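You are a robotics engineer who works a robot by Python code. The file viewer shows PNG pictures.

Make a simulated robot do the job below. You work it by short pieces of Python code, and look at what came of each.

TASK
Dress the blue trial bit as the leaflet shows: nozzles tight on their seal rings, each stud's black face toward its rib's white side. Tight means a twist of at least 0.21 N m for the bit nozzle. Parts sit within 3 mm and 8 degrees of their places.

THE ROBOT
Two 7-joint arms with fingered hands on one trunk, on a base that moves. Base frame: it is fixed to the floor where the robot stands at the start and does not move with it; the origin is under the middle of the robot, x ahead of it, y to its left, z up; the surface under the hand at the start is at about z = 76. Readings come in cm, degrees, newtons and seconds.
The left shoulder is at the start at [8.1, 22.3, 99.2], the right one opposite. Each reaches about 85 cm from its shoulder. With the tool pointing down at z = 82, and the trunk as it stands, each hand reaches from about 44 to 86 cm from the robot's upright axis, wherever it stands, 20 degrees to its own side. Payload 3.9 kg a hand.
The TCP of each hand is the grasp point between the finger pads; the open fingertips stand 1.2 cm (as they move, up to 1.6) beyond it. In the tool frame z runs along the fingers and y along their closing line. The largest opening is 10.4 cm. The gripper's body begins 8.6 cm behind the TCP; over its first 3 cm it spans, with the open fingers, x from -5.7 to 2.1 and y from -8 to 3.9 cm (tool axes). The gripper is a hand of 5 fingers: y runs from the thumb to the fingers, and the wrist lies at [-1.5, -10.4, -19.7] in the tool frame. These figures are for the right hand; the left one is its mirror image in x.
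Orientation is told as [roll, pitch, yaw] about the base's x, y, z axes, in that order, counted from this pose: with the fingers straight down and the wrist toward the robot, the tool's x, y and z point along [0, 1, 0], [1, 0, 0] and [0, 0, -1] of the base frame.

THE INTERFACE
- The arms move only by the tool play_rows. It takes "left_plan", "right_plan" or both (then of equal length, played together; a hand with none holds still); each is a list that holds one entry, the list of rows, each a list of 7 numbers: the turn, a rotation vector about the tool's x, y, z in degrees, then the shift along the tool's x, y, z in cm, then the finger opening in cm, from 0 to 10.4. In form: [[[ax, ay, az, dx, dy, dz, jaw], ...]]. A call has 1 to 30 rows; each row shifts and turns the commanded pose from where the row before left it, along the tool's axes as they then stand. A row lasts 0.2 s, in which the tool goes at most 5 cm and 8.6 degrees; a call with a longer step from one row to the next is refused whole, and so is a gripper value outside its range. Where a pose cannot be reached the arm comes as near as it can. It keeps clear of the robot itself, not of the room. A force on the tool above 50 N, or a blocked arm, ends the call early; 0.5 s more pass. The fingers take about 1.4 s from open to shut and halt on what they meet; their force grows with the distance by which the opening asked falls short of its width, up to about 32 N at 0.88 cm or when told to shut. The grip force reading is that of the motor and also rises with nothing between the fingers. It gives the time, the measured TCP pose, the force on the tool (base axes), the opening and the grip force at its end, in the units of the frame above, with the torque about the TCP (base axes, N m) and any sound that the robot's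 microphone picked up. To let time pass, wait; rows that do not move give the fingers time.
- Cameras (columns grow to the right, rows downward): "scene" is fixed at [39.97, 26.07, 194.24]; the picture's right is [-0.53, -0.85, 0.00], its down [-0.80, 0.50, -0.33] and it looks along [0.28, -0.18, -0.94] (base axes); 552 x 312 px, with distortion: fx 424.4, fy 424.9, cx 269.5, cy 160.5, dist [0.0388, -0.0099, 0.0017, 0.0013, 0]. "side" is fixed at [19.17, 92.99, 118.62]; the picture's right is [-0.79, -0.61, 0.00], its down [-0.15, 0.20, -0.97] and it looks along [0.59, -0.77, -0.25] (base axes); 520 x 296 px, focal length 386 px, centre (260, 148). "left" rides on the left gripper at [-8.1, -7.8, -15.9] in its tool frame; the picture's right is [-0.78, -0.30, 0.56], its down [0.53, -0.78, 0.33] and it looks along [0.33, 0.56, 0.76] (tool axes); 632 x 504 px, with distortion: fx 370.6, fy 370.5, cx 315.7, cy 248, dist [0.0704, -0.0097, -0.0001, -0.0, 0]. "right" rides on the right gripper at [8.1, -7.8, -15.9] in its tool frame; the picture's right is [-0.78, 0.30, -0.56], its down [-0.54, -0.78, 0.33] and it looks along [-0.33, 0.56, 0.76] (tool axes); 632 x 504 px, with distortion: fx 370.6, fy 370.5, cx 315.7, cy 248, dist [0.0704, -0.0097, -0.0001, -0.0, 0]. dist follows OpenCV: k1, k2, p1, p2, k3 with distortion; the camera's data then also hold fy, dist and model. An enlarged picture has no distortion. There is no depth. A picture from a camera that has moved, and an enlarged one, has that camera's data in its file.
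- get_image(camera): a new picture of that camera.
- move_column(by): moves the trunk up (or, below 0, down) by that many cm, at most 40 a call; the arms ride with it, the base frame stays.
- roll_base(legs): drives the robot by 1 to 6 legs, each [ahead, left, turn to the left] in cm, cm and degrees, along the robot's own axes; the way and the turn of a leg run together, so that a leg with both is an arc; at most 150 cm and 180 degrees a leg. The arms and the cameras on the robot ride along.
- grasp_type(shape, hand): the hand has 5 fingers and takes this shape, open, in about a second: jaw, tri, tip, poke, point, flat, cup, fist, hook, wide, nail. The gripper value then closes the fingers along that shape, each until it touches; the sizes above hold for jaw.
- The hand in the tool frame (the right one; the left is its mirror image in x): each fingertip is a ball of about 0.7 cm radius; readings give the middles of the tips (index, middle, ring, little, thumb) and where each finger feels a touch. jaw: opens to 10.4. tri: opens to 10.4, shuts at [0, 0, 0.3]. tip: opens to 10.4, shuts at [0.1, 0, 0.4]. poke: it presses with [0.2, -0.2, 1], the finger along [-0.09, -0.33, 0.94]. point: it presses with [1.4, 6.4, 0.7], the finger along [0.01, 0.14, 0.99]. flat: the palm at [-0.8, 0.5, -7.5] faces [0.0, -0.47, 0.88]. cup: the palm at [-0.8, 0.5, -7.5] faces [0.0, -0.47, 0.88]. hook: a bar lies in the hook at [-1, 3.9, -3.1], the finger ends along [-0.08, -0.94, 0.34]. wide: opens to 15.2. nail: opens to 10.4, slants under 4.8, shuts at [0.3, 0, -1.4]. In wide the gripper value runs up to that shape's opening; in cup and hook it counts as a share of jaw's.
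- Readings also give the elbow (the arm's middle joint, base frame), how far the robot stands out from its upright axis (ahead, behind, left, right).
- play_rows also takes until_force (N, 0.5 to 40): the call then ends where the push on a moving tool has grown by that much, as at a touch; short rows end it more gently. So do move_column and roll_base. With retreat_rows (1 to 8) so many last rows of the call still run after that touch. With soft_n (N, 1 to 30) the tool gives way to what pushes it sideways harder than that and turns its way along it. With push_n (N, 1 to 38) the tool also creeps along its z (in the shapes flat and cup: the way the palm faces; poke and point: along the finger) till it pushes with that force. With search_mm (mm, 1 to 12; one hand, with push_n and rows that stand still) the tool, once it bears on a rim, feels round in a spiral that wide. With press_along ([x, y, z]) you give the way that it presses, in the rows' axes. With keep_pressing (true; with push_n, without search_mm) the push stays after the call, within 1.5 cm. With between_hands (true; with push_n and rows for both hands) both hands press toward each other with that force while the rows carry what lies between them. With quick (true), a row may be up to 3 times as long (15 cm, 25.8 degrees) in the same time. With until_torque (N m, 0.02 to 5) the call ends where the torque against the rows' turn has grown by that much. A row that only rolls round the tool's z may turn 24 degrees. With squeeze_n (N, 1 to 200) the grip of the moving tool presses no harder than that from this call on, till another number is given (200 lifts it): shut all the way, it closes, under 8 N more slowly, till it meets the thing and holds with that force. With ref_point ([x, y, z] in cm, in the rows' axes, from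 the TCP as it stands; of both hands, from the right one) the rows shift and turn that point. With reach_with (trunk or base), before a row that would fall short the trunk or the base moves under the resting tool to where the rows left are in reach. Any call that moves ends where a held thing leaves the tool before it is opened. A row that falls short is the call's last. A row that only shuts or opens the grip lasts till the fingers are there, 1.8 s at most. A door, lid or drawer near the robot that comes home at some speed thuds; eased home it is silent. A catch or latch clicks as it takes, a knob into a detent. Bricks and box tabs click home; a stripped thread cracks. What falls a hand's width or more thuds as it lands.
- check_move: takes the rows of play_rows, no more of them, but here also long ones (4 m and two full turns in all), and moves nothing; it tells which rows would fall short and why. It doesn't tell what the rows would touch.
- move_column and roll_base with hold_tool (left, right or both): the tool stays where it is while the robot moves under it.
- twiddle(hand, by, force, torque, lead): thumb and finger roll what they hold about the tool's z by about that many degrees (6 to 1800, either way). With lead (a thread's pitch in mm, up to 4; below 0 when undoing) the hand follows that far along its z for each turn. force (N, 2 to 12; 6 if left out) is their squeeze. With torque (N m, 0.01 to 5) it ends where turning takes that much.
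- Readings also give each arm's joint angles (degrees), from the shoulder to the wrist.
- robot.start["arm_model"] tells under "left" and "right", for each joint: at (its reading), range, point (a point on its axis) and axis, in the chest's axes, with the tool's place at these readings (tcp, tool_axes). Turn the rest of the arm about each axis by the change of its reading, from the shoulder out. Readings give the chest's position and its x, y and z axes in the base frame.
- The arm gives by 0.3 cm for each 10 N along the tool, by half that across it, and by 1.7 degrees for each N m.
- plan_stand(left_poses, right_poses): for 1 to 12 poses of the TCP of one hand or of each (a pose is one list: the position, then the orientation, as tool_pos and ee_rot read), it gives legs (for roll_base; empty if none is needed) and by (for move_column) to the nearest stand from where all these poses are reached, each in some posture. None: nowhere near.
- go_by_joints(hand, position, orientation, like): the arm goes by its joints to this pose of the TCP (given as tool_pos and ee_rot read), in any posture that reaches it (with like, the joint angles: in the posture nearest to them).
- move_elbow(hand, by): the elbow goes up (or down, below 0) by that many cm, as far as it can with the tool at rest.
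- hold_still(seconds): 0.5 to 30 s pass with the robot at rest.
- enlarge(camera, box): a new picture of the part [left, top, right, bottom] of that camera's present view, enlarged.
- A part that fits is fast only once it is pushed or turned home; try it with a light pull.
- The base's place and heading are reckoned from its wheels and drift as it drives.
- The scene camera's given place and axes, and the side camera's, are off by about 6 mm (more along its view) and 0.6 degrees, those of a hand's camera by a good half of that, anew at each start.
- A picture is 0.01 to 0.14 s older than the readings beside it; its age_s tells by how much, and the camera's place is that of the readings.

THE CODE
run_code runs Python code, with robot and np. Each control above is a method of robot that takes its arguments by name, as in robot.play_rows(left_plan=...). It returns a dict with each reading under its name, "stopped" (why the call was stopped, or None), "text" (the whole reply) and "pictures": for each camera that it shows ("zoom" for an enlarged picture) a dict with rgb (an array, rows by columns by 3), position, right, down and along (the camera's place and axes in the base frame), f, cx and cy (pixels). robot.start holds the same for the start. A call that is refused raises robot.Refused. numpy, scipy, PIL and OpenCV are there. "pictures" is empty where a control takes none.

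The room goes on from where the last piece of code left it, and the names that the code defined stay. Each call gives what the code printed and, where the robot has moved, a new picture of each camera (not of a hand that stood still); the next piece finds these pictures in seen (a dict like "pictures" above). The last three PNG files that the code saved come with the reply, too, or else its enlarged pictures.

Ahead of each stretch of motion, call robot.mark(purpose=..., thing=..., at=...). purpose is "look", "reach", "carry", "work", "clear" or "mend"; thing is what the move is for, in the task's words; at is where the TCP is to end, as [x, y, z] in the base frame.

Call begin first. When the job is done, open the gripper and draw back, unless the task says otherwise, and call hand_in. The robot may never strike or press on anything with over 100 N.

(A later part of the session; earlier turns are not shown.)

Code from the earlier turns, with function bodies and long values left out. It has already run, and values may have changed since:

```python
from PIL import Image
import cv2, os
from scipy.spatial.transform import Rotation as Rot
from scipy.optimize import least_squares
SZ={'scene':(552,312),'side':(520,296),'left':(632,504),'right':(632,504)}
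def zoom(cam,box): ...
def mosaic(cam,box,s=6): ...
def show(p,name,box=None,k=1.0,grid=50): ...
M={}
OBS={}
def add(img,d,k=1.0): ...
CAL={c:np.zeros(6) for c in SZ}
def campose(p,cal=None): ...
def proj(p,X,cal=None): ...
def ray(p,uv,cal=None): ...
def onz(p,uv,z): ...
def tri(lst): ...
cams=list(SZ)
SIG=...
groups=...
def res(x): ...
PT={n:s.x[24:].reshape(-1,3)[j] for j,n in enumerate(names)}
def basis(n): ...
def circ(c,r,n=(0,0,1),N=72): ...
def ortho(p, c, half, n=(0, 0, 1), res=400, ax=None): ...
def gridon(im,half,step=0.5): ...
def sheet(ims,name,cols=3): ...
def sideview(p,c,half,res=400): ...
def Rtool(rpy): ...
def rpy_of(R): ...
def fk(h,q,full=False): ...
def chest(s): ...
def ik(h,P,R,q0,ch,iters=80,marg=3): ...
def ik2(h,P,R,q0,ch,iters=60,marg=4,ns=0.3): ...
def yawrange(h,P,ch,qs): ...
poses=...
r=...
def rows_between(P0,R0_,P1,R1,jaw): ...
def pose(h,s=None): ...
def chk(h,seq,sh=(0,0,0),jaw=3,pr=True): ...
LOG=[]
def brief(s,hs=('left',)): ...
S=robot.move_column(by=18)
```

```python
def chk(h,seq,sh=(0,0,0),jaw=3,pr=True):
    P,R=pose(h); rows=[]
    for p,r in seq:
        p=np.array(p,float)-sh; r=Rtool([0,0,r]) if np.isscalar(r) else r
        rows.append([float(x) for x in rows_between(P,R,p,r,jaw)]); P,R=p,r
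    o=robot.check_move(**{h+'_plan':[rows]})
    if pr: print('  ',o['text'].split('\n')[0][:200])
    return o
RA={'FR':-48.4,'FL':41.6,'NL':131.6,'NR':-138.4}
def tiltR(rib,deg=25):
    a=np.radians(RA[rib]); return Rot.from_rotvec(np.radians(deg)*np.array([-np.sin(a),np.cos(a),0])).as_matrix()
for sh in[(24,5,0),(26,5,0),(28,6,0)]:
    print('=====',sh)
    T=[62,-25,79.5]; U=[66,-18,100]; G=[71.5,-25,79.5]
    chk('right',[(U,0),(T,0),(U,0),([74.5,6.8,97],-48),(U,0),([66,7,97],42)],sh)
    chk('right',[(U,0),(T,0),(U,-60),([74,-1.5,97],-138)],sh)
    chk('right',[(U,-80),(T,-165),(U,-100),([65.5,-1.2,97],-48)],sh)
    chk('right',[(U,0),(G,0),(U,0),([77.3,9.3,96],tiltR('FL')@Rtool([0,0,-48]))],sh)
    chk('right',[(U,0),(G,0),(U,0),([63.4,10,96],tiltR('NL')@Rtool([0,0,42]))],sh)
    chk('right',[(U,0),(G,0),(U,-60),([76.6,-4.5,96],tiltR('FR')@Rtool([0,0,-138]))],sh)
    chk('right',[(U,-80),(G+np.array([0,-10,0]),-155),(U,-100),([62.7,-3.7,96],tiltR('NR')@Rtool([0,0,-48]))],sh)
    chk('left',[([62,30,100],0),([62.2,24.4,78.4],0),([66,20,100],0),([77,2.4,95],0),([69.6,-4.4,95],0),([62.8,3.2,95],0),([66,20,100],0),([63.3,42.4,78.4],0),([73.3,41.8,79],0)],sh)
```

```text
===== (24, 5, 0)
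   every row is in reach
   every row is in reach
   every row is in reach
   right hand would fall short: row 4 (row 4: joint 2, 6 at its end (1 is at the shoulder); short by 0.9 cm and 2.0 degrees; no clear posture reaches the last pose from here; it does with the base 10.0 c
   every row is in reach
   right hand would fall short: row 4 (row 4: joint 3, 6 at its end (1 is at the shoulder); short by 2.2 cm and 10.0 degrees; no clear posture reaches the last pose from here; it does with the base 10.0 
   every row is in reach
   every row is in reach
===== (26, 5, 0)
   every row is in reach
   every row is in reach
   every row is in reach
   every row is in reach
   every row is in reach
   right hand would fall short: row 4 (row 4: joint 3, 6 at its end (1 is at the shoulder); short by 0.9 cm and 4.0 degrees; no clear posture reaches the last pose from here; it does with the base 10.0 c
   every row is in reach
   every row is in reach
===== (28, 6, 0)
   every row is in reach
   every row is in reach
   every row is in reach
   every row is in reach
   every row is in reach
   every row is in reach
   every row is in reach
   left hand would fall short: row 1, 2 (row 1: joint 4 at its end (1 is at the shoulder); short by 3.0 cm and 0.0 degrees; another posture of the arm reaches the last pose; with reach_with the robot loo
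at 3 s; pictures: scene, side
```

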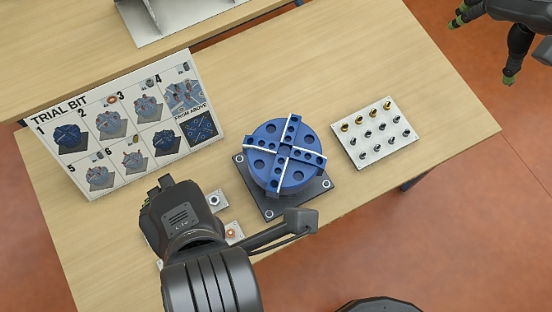

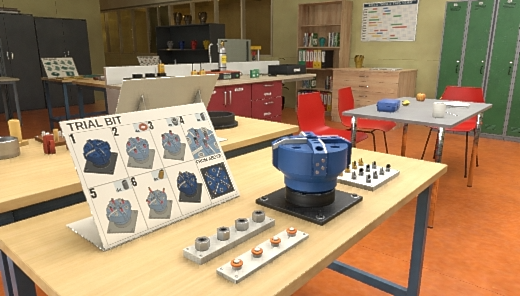

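```python
robot.mark(purpose='reach',thing='seal rings: roll up to the table',at=[79.3,32.9,138.1])
S=robot.roll_base(legs=[[25.5,5,0]]); print(S['text'])
```

```text
clock: 5.4
left_tool_pos: [78.11, 33.16, 138.19]
left_ee_rot: [0.0, 0.2, 0.1]
left_force: [-0.2, -0.3, 0.4]
left_ft_torque: [0.01, -0.01, 0.0]
left_opening: 10.38
left_grip_force: 0.1
left_shape: jaw
left_fingertips: [[-0.56, 5.84, 0.39], [1.09, 5.9, 0.37], [2.76, 5.94, 0.04], [4.27, 5.71, -1.92], [0.02, -5.87, 0.22]]
left_joint angles: [115.4, 27.2, -43.4, 57.6, 55.4, -115.4, 17.2]
left_elbow: [52.93, 41.19, 132.26]
right_tool_pos: [79.62, -15.61, 138.29]
right_ee_rot: [0.1, 0.1, 0.1]
right_force: [-0.2, -0.8, 0.2]
right_ft_torque: [-0.02, -0.02, 0.0]
right_opening: 10.37
right_grip_force: 0.1
right_shape: jaw
right_fingertips: [[0.64, 5.8, 0.34], [-1.06, 5.88, 0.43], [-2.79, 5.91, 0.05], [-4.25, 5.77, -1.92], [0.01, -5.92, 0.17]]
right_joint angles: [127.1, 25.1, -73.5, 54.2, -100.5, 101.9, -152.2]
right_elbow: [50.94, -29.01, 137.04]
trunk travel left (down, up): [-30.5, 8.7]
robot x, y, heading: [24.35, 5.12, 0.1]
stands out: [62.8, 36.4, 43.7, 41.8]
chest position: [22.49, 5.15, 119.01]
chest axes: [[0.9995, 0.0023, -0.0307], [-0.0023, 1.0, -0.0003], [0.0307, 0.0004, 0.9995]]
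at 5 s; pictures: scene, right, left, side
```

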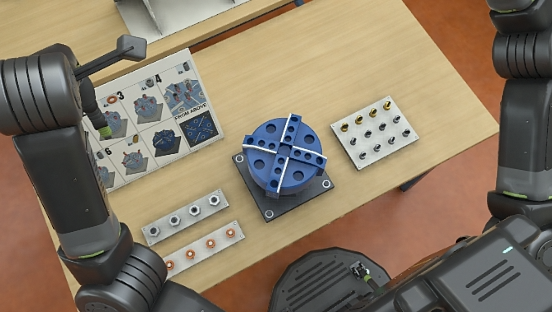

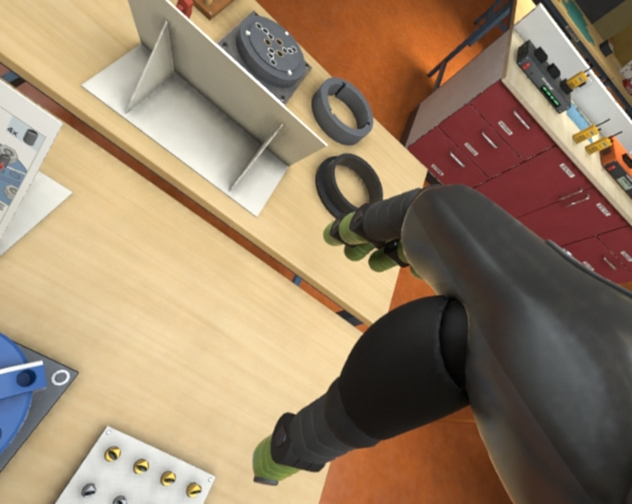

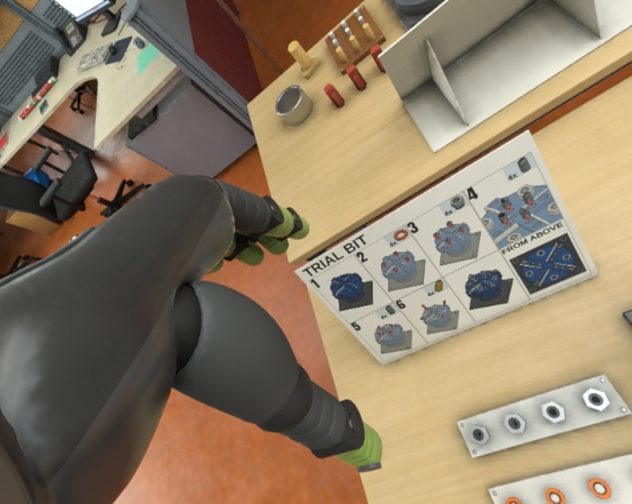

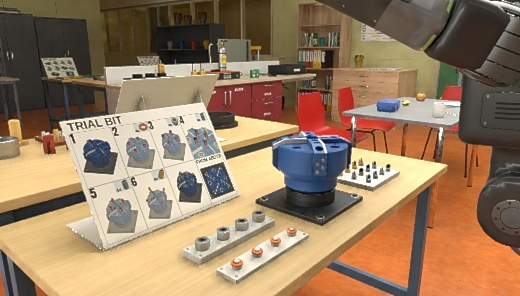

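```python
robot.mark(purpose='reach',thing='first seal ring',at=[62.2,24.4,78.0])
S=robot.grasp_type(shape='tip',hand='left'); brief(S); print(S['left_fingertips'])
M['l_leaf']=mosaic('left',[295,125,600,368],s=4)
M['l_rk2']=mosaic('left',[455,372,632,504])
M['r_st2']=mosaic('right',[50,422,220,504])
show(M['l_leaf'],'leaf',grid=0); show(M['l_rk2'],'l_rk2',grid=100); show(M['r_st2'],'r_st2',grid=100)
```

```text
t=6.3 stopped=None
 left P=[78.08, 33.14, 138.21] rpy=[0.0, 0.2, 0.1] F=[-0.6, -0.2, -0.1] T=[0.04, 0.0, -0.01] open=10.32 grip=0.2 
[[-0.15, 5.73, 0.29], [0.87, -0.32, -4.47], [2.49, -0.69, -5.24], [3.77, -0.92, -5.72], [0.02, -5.87, 0.22]]
at 6 s; pictures: scene, side, leaf.png, l_rk2.png, r_st2.png
```

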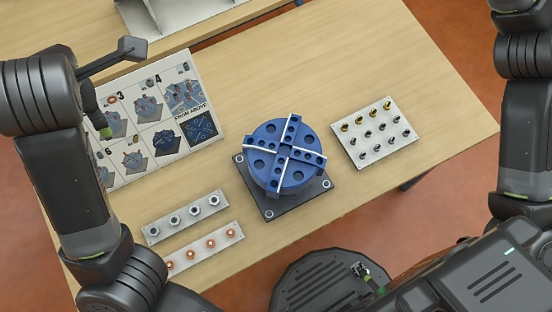

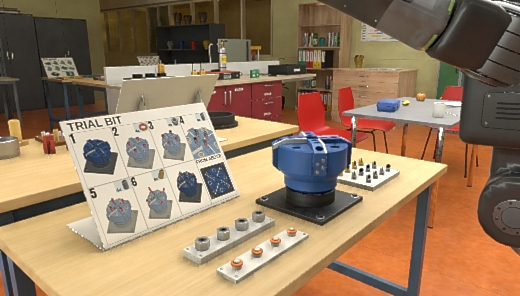

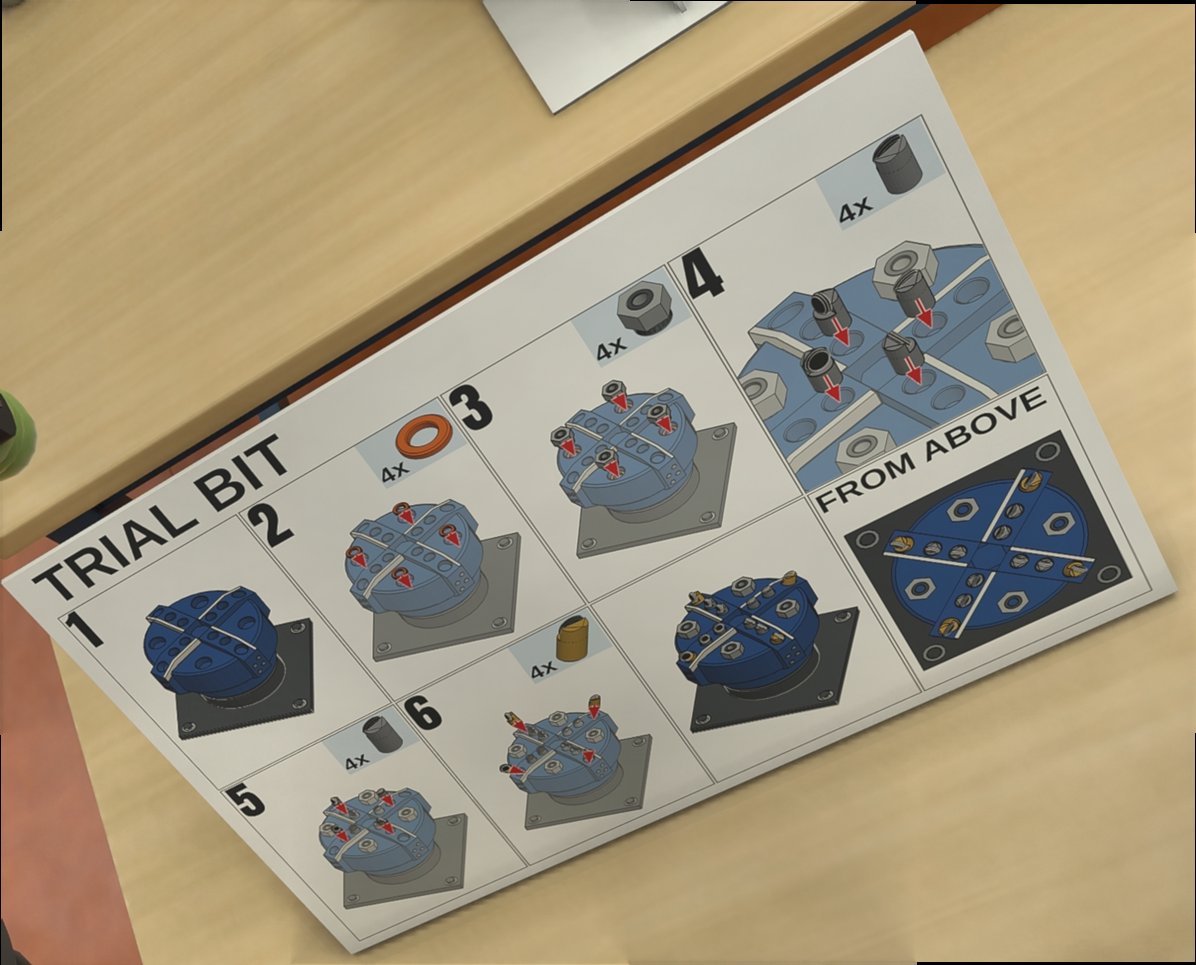

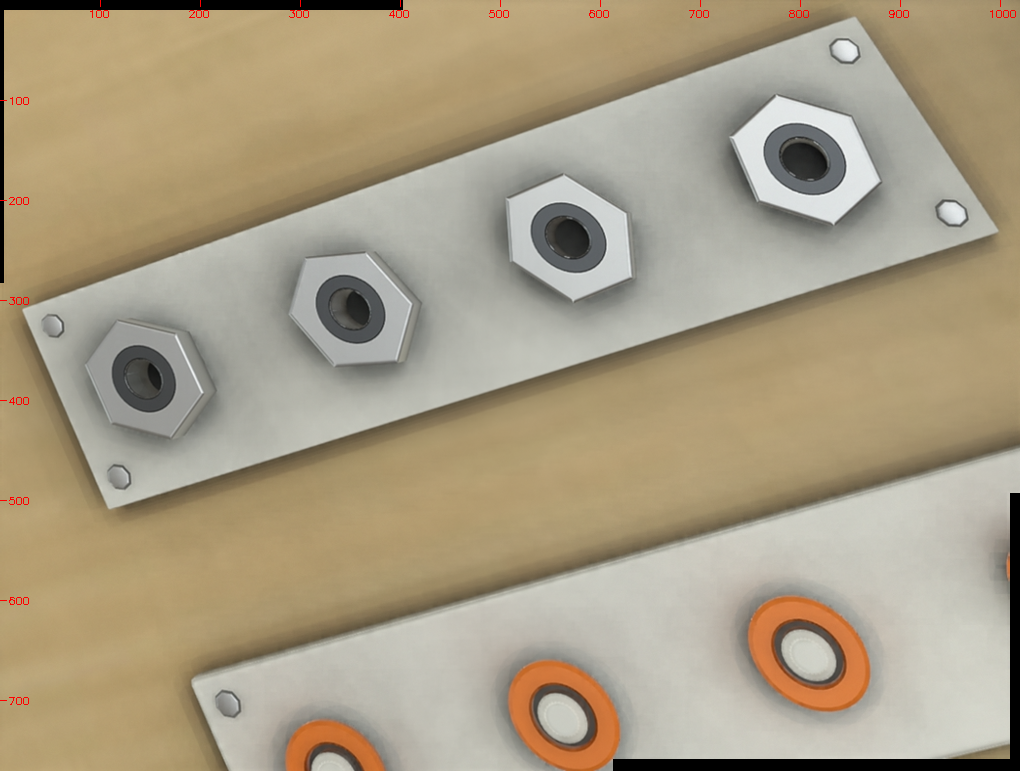

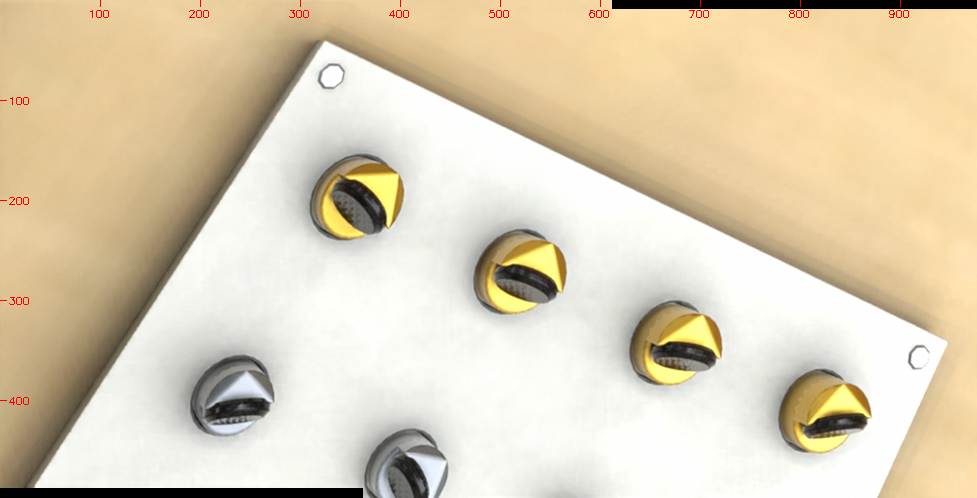

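```python
add('l_rk2',dict(nFR=(845,50.5),nNR=(952,213),nFL=(53,325.5),nNL=(119,476.5),gFL=(228,703.5),z0=(805,159),z1=(568.5,237.5),z2=(350,309),z3=(143.5,378.5)))
add('r_st2',dict(tFL=(331.5,76),tFR=(919,357)))
for im in('l_rk2','r_st2'):
    for n in OBS:
        if im in OBS[n]: print(n,onz(M[im],OBS[n][im],PT[n][2])-PT[n])
from scipy.spatial.transform import Slerp
CMD={h:pose(h) for h in('left','right')}; JAW={'left':10.4,'right':10.4}
def mkpath(P0,R0_,vias,v=4.0,w=7.5,rad=4.0,ease=2):
    Ps=[np.array(P0,float)]+[np.array(p,float) for p,_ in vias]
    Rs=[R0_]+[(Rtool([0,0,r]) if np.isscalar(r) else r) for _,r in vias]
    # dense polyline with rounded corners; parameter s = via index
    pts=[];ss=[]
    def seg(a,b,sa,sb):
        for t in np.linspace(0,1,40,endpoint=False): pts.append(a+(b-a)*t); ss.append(sa+(sb-sa)*t)
    cur,sc=Ps[0],0.0
    for i in range(1,len(Ps)-1):
        d0=np.linalg.norm(Ps[i]-Ps[i-1])+1e-9; d1=np.linalg.norm(Ps[i+1]-Ps[i])+1e-9
        f0=min(0.5,rad/d0); f1=min(0.5,rad/d1)
        a=Ps[i]+(Ps[i-1]-Ps[i])*f0; b=Ps[i]+(Ps[i+1]-Ps[i])*f1
        seg(cur,a,sc,i-f0)
        for t in np.linspace(0,1,40,endpoint=False):
            pts.append((1-t)**2*a+2*t*(1-t)*Ps[i]+t*t*b); ss.append((1-t)**2*(i-f0)+2*t*(1-t)*i+t*t*(i+f1))
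        cur,sc=b,i+f1
    seg(cur,Ps[-1],sc,len(Ps)-1); pts.append(Ps[-1]); ss.append(len(Ps)-1)
    pts=np.array(pts); ss=np.array(ss); sl=Slerp(np.arange(len(Rs)),Rot.from_matrix(np.array(Rs)))
    rr=sl(np.clip(ss,0,len(Rs)-1))
    dt=np.maximum(np.linalg.norm(np.diff(pts,axis=0),axis=1)/v,np.degrees((rr[1:]*rr[:-1].inv()).magnitude())/w)+1e-9
    T=np.r_[0,np.cumsum(dt)]
    n=1
    while True:
        k=np.arange(n); st=np.minimum(1,np.minimum(k+1,n-k)/(ease+1))
        if st.sum()>=T[-1]: break
        n+=1
    tt=np.cumsum(st)/st.sum()*T[-1]
    Pn=np.stack([np.interp(tt,T,pts[:,j]) for j in range(3)],1); Rn=sl(np.clip(np.interp(tt,T,ss),0,len(Rs)-1)).as_matrix()
    return Pn,Rn
def torows(h,Pn,Rn,jaws):
    P,R=CMD[h]; rows=[]
    for p,r,j in zip(Pn,Rn,jaws):
        rows.append([float(x) for x in rows_between(P,R,p,r,j)]); P,R=p,r
    return rows,(P,R)
def play(h,rows,end=None,quiet=False,**kw):
    global S
    S=robot.play_rows(**{h+'_plan':[rows]},**kw); LOG.append((h,rows,kw,{k:v for k,v in S.items() if k!='pictures'}))
    JAW[h]=rows[-1][6]
    if end is not None and not S['stopped'] and 'push_n' not in kw and 'soft_n' not in kw: CMD[h]=end
    else: CMD[h]=pose(h)
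    if not quiet:
        brief(S,(h,))
        if end is not None:
            P,R=pose(h); print('  err',P-end[0],np.degrees(Rot.from_matrix(R@end[1].T).as_rotvec()))
    return S
def go(h,vias,jaw=None,v=4.0,w=7.5,rad=4.0,ease=2,jfrac=(0,1),dry=False,**kw):
    Pn,Rn=mkpath(*CMD[h],vias,v,w,rad,ease); n=len(Pn); j0=JAW[h]; j1=j0 if jaw is None else jaw
    jaws=j0+(j1-j0)*np.clip(((np.arange(n)+1)/n-jfrac[0])/(jfrac[1]-jfrac[0]),0,1)
    rows,end=torows(h,Pn,Rn,jaws)
    if dry:
        print(n,'rows;',robot.check_move(**{h+'_plan':[rows[:30]]})['text'].split('\n')[0]); return
    assert n<=30,n
    return play(h,rows,end,**kw)
go('left',[([66,26,100],0),([62.3,24.4,86],0)],jaw=3.6,dry=True)
```

```text
nFR [-0.421 -0.234  0.   ]
nNR [-0.423 -0.224  0.   ]
nFL [-0.409 -0.268  0.   ]
nNL [-0.407 -0.245  0.   ]
gFL [-0.382 -0.242  0.   ]
z0 [-0.443 -0.226  0.   ]
z1 [-0.441 -0.241  0.   ]
z2 [-0.432 -0.225  0.   ]
z3 [-0.43  -0.242  0.   ]
tFL [-0.365 -0.187  0.   ]
tFR [-0.392 -0.177  0.   ]
16 rows; every row is in reach
at 6 s; pictures: scene, side
```

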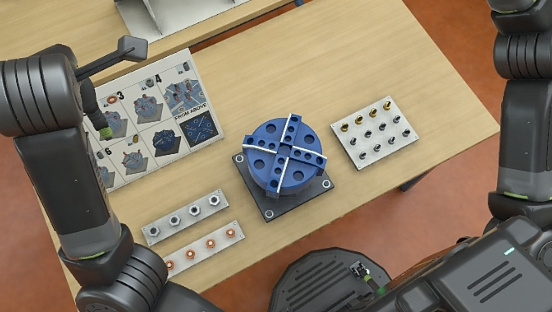

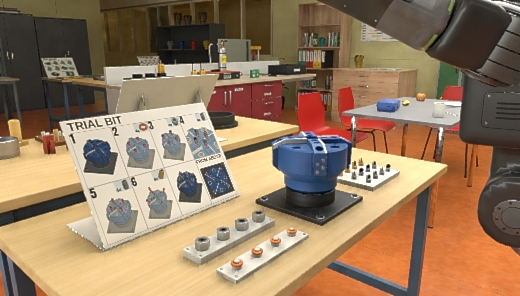

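```python
DR=np.array([-0.41,-0.23,0])
p=PT['o0']+DR; 
robot.mark(purpose='reach',thing='first seal ring',at=[float(p[0]),float(p[1]),78.3])
go('left',[([p[0]+2,p[1]+1,96],0),([p[0],p[1],83.5],0)],jaw=3.6,rad=8); print(S['left_fingertips'],S['left_joint angles'],S['chest position'])
```

```text
t=10.2 stopped=None
 left P=[61.43, 24.12, 83.31] rpy=[0.0, 0.2, 0.1] F=[0.2, 0.2, -0.3] T=[0.0, 0.0, 0.0] open=3.38 grip=0.0 {"left joints allow a turn about the tool's z of": [250.0, -90.0]}
  err [-0.406 -0.011 -0.19 ] [-0.   0.2  0.1]
[[-0.09, 2.05, 0.33], [0.95, -0.46, -4.87], [2.49, -0.63, -5.65], [3.71, -0.78, -6.14], [-0.18, -2.04, 0.28]] [54.1, 57.7, -84.7, 131.6, 20.8, -75.9, 81.6] [22.33, 5.05, 119.26]
at 10 s; pictures: scene, left, side
```

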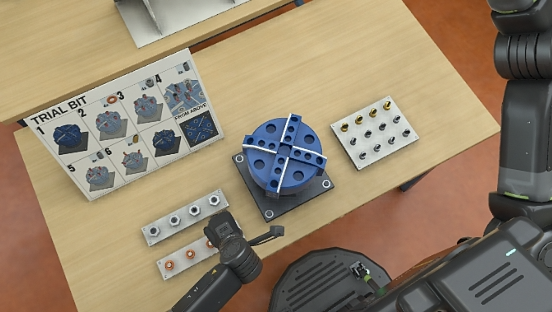

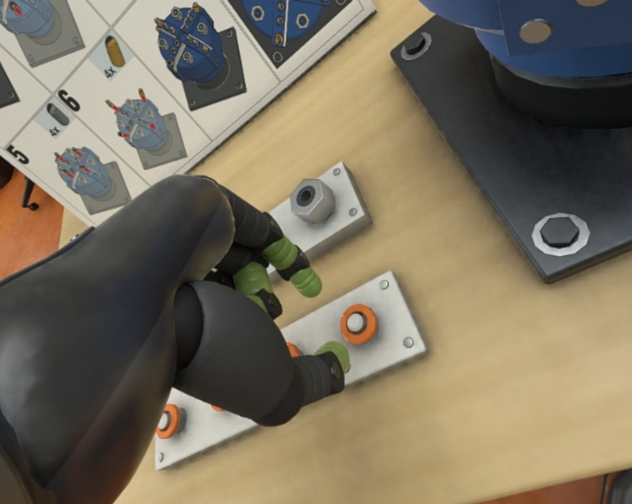

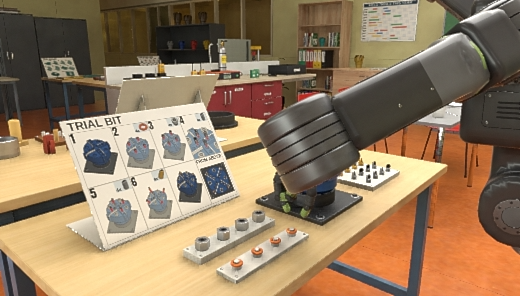

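```python
def play(h,rows,end=None,quiet=False,**kw):
    global S
    S=robot.play_rows(**{h+'_plan':[rows]},**kw); LOG.append((h,rows,kw,{k:v for k,v in S.items() if k!='pictures'}))
    JAW[h]=rows[-1][6]; CMD[h]=pose(h)
    if not quiet:
        brief(S,(h,))
        if end is not None:
            P,R=pose(h); print('  err',P-end[0],np.degrees(Rot.from_matrix(R@end[1].T).as_rotvec()))
    return S
CMD['left']=pose('left')
def snap(cam,box):
    p=zoom(cam,box); p['cam']=cam; p['odo']=cam in('left','right'); p['S']={k:v for k,v in S.items() if k!='pictures'}; return p
def mos(cam,box,s):
    p=mosaic(cam,box,s); p['odo']=cam in('left','right'); p['S']={k:v for k,v in S.items() if k!='pictures'}; return p
for k in('l_rk2','r_st2'): M[k]['odo']=True
M['l3']=mos('left',[140,20,610,480],2.5)
M['sd3']=snap('side',[250,185,337,235])
M['l3z']=snap('left',[275,255,400,380])
show(M['l3'],'l3',grid=100); show(M['sd3'],'sd3',k=2); show(M['l3z'],'l3z',k=1.5)
```

```text
at 10 s; pictures: l3.png, sd3.png, l3z.png
```

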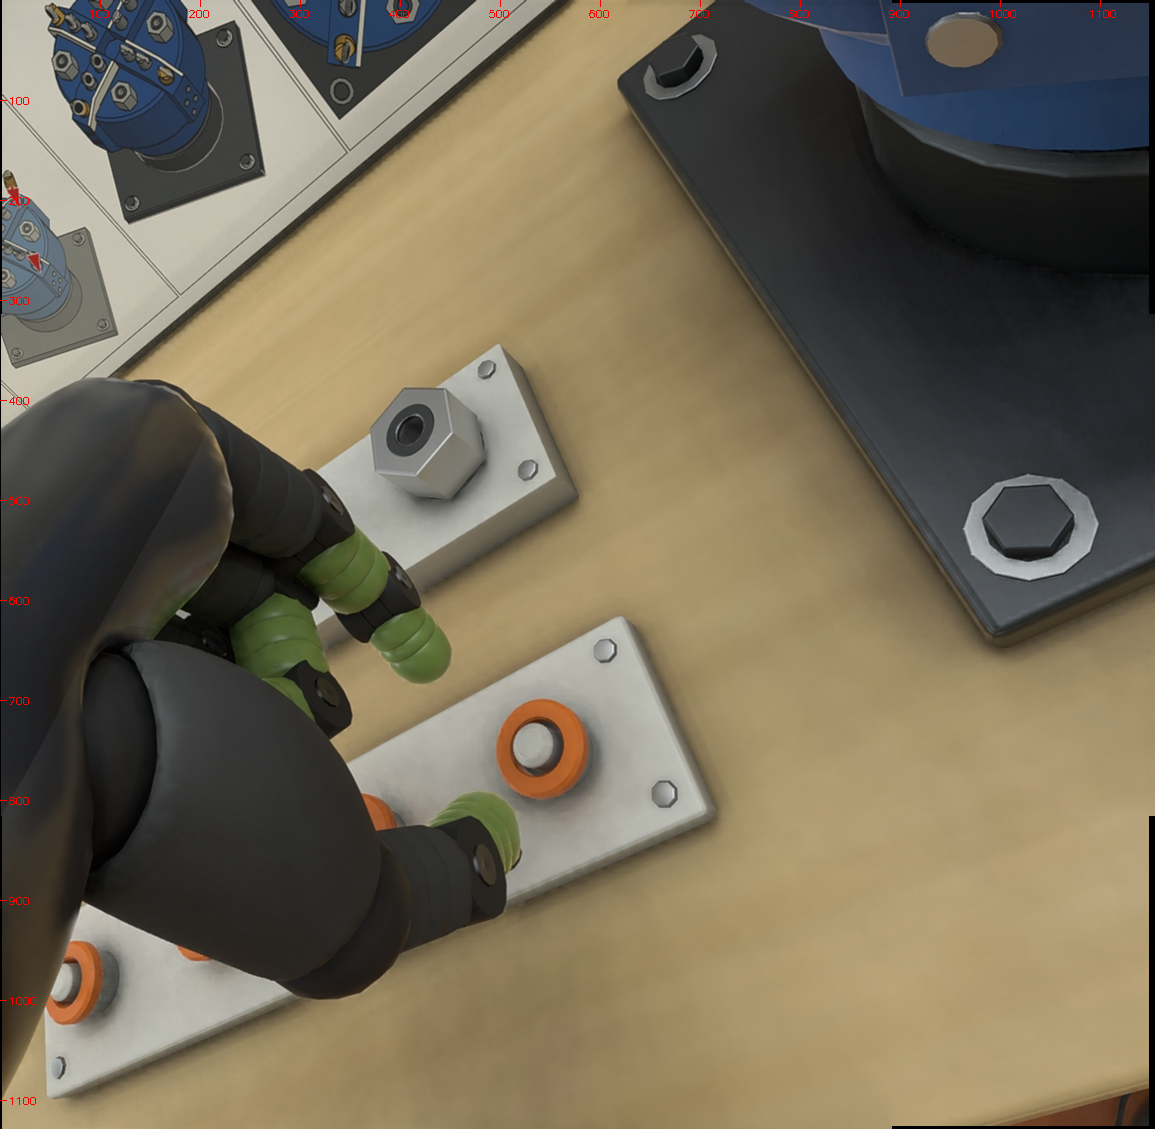

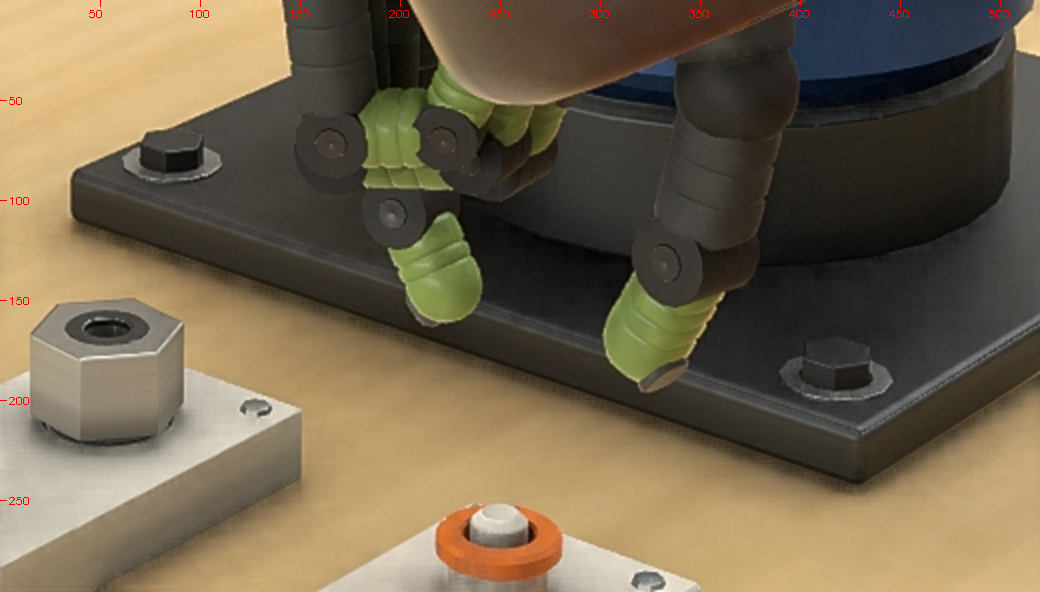

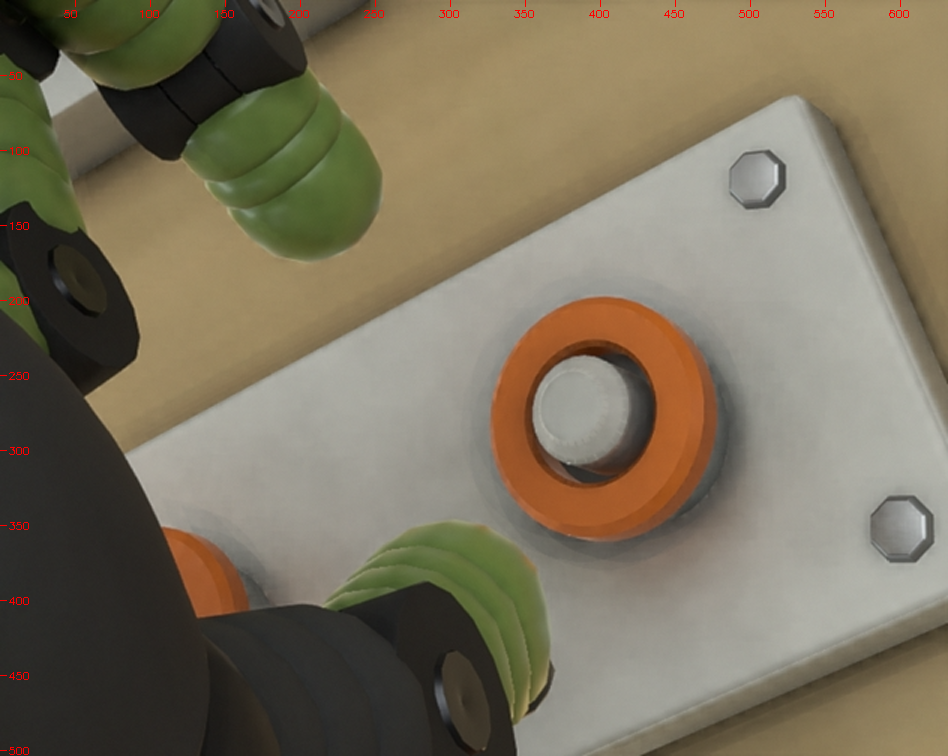

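```python
add('l3',dict(wFL=(680,67),wNL=(1031,527.5),nFR=(487,369),nNR=(528,469.5),z0=(410,429.5),gFR=(605,650),gNR=(664.5,794),gNL=(59,1067.5)))
add('l3z',dict(gFR=(757.5,179),gNR=(902,528.5),o0=(591.5,413.5)),1.5)
ODO=np.array([-0.41,-0.23,0.0]); C0=np.array([68.,5.,0])
def campose(p,cal=None):
    cal=cal or dict(CAL,odo=ODO)
    if '_R' not in p:
        R=np.array([p['right'],p['down'],p['along']]).T
        U,_,Vt=np.linalg.svd(R); p['_R']=U@Vt
    R=p['_R']; c=cal[p['cam']]
    R2,t=R@Rot.from_rotvec(c[:3]).as_matrix(), np.array(p['position'])+R@c[3:]
    if not p.get('odo'):
        o=cal['odo']; cs,sn=np.cos(o[2]),np.sin(o[2]); Z=np.array([[cs,-sn,0],[sn,cs,0],[0,0,1]])
        R2=Z@R2; t=Z@(t-C0)+C0+[o[0],o[1],0]
    v=cal.get(('v',p.get('view')),None) if 'odo' in cal else None
    if v is None: v=p.get('dv')
    if v is not None:
        pv=p['pivot']; D=Rot.from_rotvec(v[:3]).as_matrix(); R2=D@R2; t=D@(t-pv)+pv+v[3:]
    return R2,t
def setview(keys,name,pivot):
    for k in keys: M[k]['view']=name; M[k]['pivot']=np.array(pivot,float)
setview(['l_bit','l_rk'],'L0',robot.start['left_tool_pos']); setview(['r_bit','r_st'],'R0',robot.start['right_tool_pos'])
setview(['l_rk2'],'L2',[78.08,33.14,138.21]); setview(['r_st2'],'R2',[79.62,-15.61,138.29]); setview(['l3','l3z'],'L3',S['left_tool_pos'])
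TIPOBS=[]  # (img, point in reading frame, uv, sigma px)
P,R=pose('left'); ft=np.array(S['left_fingertips'])
TIPOBS+=[('l3z',P+R@ft[0],np.array([312,190])/1.5,4),('sd3',P+R@ft[0],np.array([447,287])/2,1.5),('sd3',P+R@ft[4],np.array([645,345])/2,2)]
PT={n:v+[-0.41,-0.23,0] for n,v in PT.items()}
DIST=[]
def bundle(verbose=True):
    global ODO,PT
    names=[n for n in OBS if len(OBS[n])>=2]; views=sorted({p['view'] for p in M.values() if 'view' in p})
    X0=np.array([PT[n] if n in PT else tri([(M[i],uv) for i,uv in OBS[n].items()]) for n in names])
    byimg={}
    for j,n in enumerate(names):
        for i,uv in OBS[n].items(): byimg.setdefault(i,[]).append((j,uv))
    byimg={i:(np.array([j for j,_ in l]),np.array([u for _,u in l])) for i,l in byimg.items()}
    nv=27+6*len(views)
    def unpack(x):
        cal={c:x[6*i:6*i+6] for i,c in enumerate(cams)}; cal['odo']=x[24:27]
        for i,v in enumerate(views): cal[('v',v)]=x[27+6*i:33+6*i]
        return cal,x[nv:].reshape(-1,3)
    def res(x):
        cal,X=unpack(x); r=[]
        for i,(js,uv) in byimg.items(): r+=list(((proj(M[i],X[js],cal)-uv)/M[i].get('sig',0.7)).ravel())
        for i,Xp,uv,sg in TIPOBS: r+=list((proj(M[i],Xp,cal)-uv)/sg)
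        for c in cams: r+=list(cal[c][:3]/SIG[c][0])+list(cal[c][3:]/SIG[c][1])
        for v in views: r+=list(cal[('v',v)][:3]/np.radians(0.06))+list(cal[('v',v)][3:]/0.03)
        for g in groups:
            z=np.array([X[names.index(n),2] for n in g if n in names]); r+=list((z-z.mean())/0.01)
        return np.array(r)
    x0=np.r_[np.concatenate([CAL[c] for c in cams]),ODO,np.zeros(6*len(views)),X0.ravel()]
    s=least_squares(res,x0,loss='soft_l1',x_scale='jac',max_nfev=40)
    cal,X=unpack(s.x)
    for c in cams: CAL[c]=cal[c]; print(c,np.degrees(CAL[c][:3]),CAL[c][3:])
    ODO=cal['odo']; print('odo',ODO[:2],np.degrees(ODO[2]))
    for p in M.values():
        if 'view' in p: p['dv']=cal[('v',p['view'])]
    for v in views: print(v,np.degrees(cal[('v',v)][:3]),cal[('v',v)][3:])
    PT.update({n:X[j] for j,n in enumerate(names)})
    for i,(js,uv) in byimg.items():
        e=proj(M[i],X[js])-uv; print(i,'rms %.2f'%np.sqrt((e**2).mean()),end='; ')
    print([(i,np.round(proj(M[i],Xp)-uv,1)) for i,Xp,uv,sg in TIPOBS])
bundle()
for n in['o0','o1','o2','o3','z0','z1','z2','z3','hF','hR','hN','hL','gFR','wNL']: print(n,PT[n])
```

```text
scene [ 0.147 -0.124 -0.735] [ 0.149 -0.074  0.319]
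side [-0.137  0.109  0.014] [ 0.18  -0.108  0.128]
left [0.308 0.406 0.102] [ 0.018 -0.054  0.139]
right [ 0.435 -0.013  0.211] [ 0.012 -0.301  0.395]
odo [-0.313 -0.181] -0.09424188181432894
L0 [-0.054  0.034 -0.03 ] [-0.005  0.002 -0.021]
L2 [-0.    -0.04  -0.036] [ 0.013 -0.002  0.012]
L3 [0.04  0.004 0.076] [-0.005 -0.     0.005]
R0 [ 0.002 -0.018  0.002] [ 0.005 -0.001 -0.002]
R2 [ 0.004  0.01  -0.003] [-0.002  0.001  0.   ]
sc_bit rms 0.66; r_bit rms 0.27; l_bit rms 0.39; sd_bit rms 0.44; l3 rms 0.32; r_st rms 0.22; sc_st rms 0.60; r_st2 rms 0.04; sd_st rms 0.40; l_rk rms 0.24; sc_rk rms 0.35; l_rk2 rms 0.22; sd_rk rms 0.23; l3z rms 0.38; [('l3z', array([-0.6, -1.8])), ('sd3', array([1.9, 2.7])), ('sd3', array([-4.3, -1.8]))]
o0 [62.197 24.165 78.343]
o1 [62.551 30.143 78.34 ]
o2 [62.89  36.124 78.338]
o3 [63.246 42.126 78.341]
z0 [72.178 23.577 79.717]
z1 [72.529 29.581 79.718]
z2 [72.902 35.514 79.719]
z3 [73.24  41.573 79.717]
hF [77.129  2.2   93.603]
hR [69.51  -4.571 93.603]
hN [62.741  3.064 93.601]
hL [70.349  9.82  93.604]
gFR [64.047 21.847 77.161]
wNL [61.272 12.385 77.565]
at 10 s; pictures: none, as the robot has not moved
```

```python
RZ=Rtool([0,0,0])
GP=np.array([-0.13,0.05,0.31])
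tgt=PT['o0']+[0,0,-0.17]-RZ@GP
go('left',[(tgt+[0,0,2],0),(tgt,0)],v=2.0,rad=1.5); print(S['left_fingertips'])
def boxat(cam,X,half):
    p=S['pictures'][cam] if cam in S.get('pictures',{}) else robot.get_image(camera=cam)['pictures'][cam]
    p=dict(p); p['cam']=cam; p['odo']=cam in('left','right')
    R,t=campose(p); Y=(np.array(X)-t)@R; x,y=Y[0]/Y[2],Y[1]/Y[2]; r2=x*x+y*y
    d=p.get('dist',[0,0]); k=1+d[0]*r2+d[1]*r2*r2
    u,v=p['f']*x*k+p['cx'],p['f']*y*k+p['cy']; W,H=SZ[cam]
    hw=max(p['f']*half/Y[2]*W/H,W/12); hh=hw*H/W
    u=np.clip(u,hw,W-hw); v=np.clip(v,hh,H-hh)
    return [u-hw,v-hh,u+hw,v+hh]
def look(cam,X,half=3): return snap(cam,boxat(cam,X,half))
def draw(p,curves,name,k=1.5,box=None,save=True):
    img=p['rgb']; 
    if box is None: box=[0,0,img.shape[1],img.shape[0]]
    l,t,r,b=[int(x) for x in box]; l=max(l,0); t=max(t,0)
    im=cv2.resize(img[t:b,l:r],None,fx=k,fy=k,interpolation=cv2.INTER_CUBIC).copy()
    for X,col in curves:
        uv=(np.atleast_2d(proj(p,X))-[l,t])*k-0.5
        for q in uv: cv2.circle(im,(int(q[0]*16),int(q[1]*16)),14,col,-1,cv2.LINE_AA,4)
    if save: Image.fromarray(im).save(name+'.png')
    return im
def ball(p,c,r): return circ(c,r,campose(p)[1]-c,36)
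def tips(h):
    P,R=pose(h); ft=np.array(S[h+'_fingertips']); return P+R@ft[0],P+R@ft[4]
a=look('left',PT['o0']); b=look('side',PT['o0'])
ti,tt=tips('left')
for p,n,k in((a,'a',1.5),(b,'b',2)): draw(p,[(ball(p,ti,0.65),(255,0,0)),(ball(p,tt,0.8),(255,0,0)),(circ(PT['o0']-[0,0,0.07],1.22,N=36),(0,0,255))],n,k)
```

```text
t=12.4 stopped=None
 left P=[62.28, 24.39, 78.65] rpy=[0.3, -0.4, 0.0] F=[-0.7, 0.0, -0.3] T=[0.0, -0.03, 0.02] open=3.54 grip=0.2 {"left joints allow a turn about the tool's z of": [50.0, -90.0]}
  err [0.133 0.095 0.167] [ 0.3   -0.4    0.001]
[[-0.01, 2.54, 0.41], [0.87, -0.41, -4.68], [2.54, -0.73, -5.52], [3.64, -0.77, -6.14], [-0.04, -2.54, 0.25]]
at 12 s; pictures: scene, left, side, a.png, b.png
```

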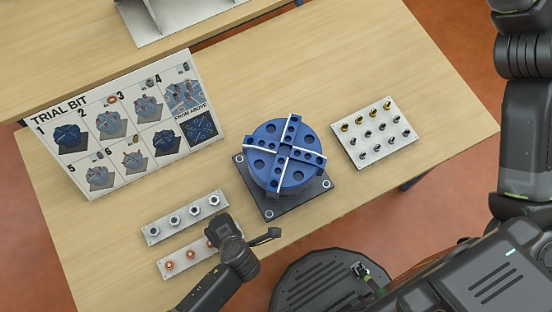

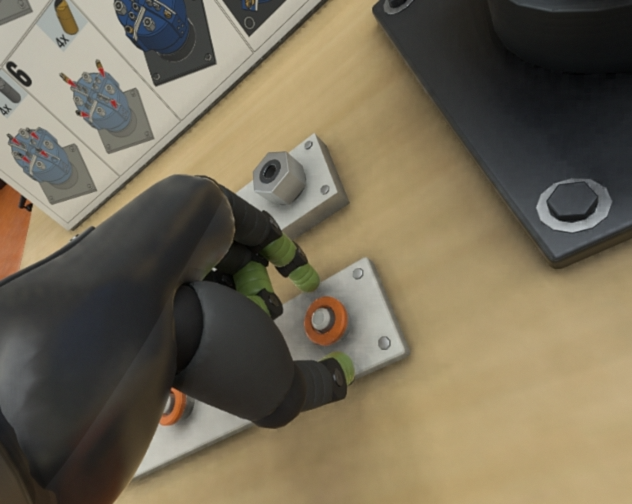

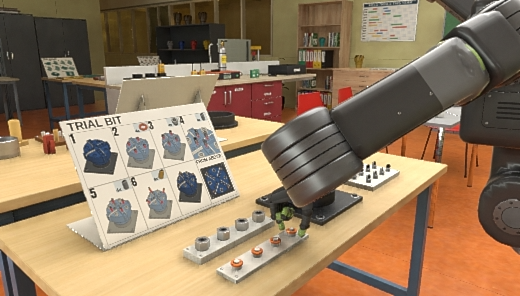

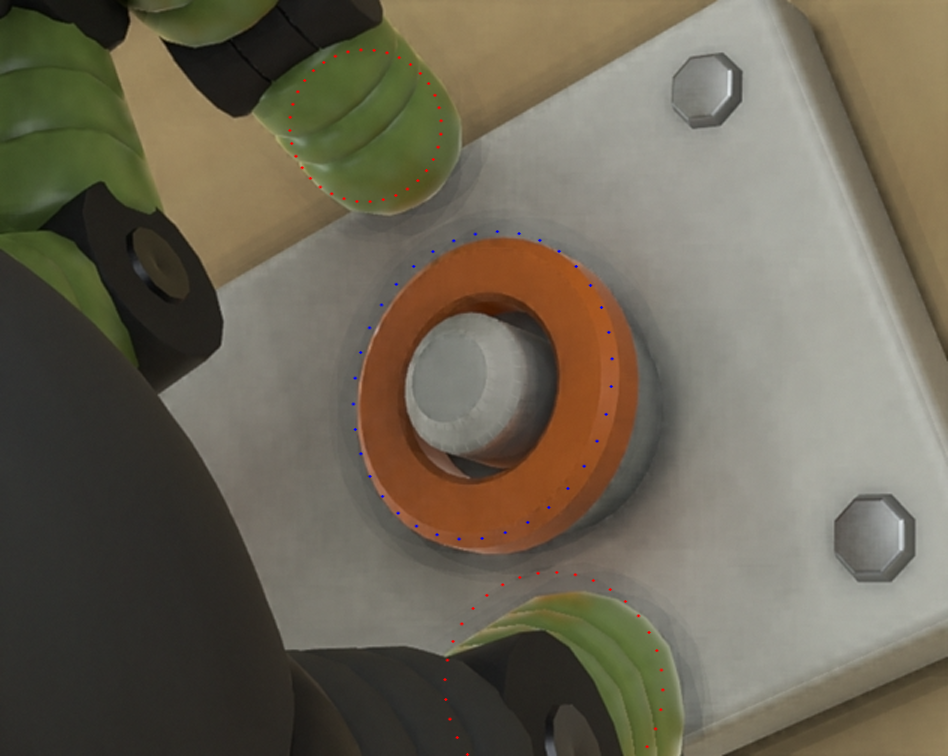

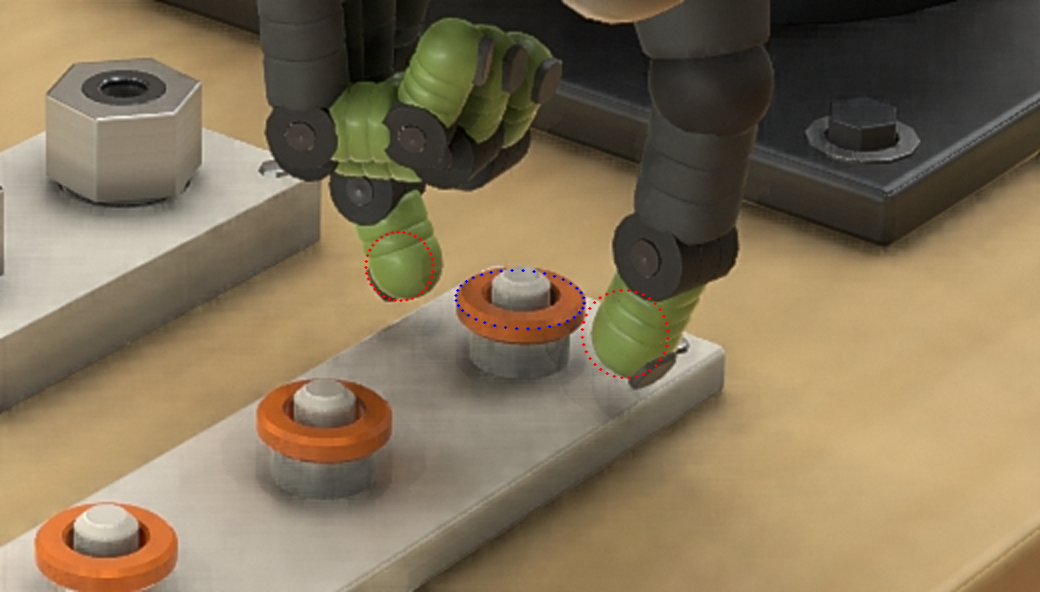

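```python
play('left',[[0,0,0,-0.14,0,0.17,3.0],[0,0,0,0,0,0,0]],squeeze_n=5); print(S['left_fingertips'],{k:v for k,v in S.items() if 'touch' in k})
a=look('left',PT['o0']); b=look('side',PT['o0'])
ti,tt=tips('left')
for p,n,k in((a,'a',1.5),(b,'b',2)): draw(p,[(ball(p,ti,0.65),(255,0,0)),(ball(p,tt,0.8),(255,0,0)),(circ(PT['o0']-[0,0,0.07],1.22,N=36),(0,0,255))],n,k)
```

```text
t=14.1 stopped=None
 left P=[62.32, 24.15, 78.54] rpy=[0.3, -0.4, 0.0] F=[-1.5, -0.8, -0.4] T=[-0.02, -0.02, 0.0] open=2.16 grip=4.8 {"left joints allow a turn about the tool's z of": [60.0, -100.0]}
[[-0.14, 1.66, 0.46], [0.9, -0.41, -5.09], [2.45, -0.67, -5.87], [3.66, -0.83, -6.5], [-0.01, -1.74, 0.29]] {'left_touch': [[-0.11, 1.17, 0.34], None, None, None, [-0.05, -1.15, 0.3]]}
at 14 s; pictures: scene, left, side, a.png, b.png
```

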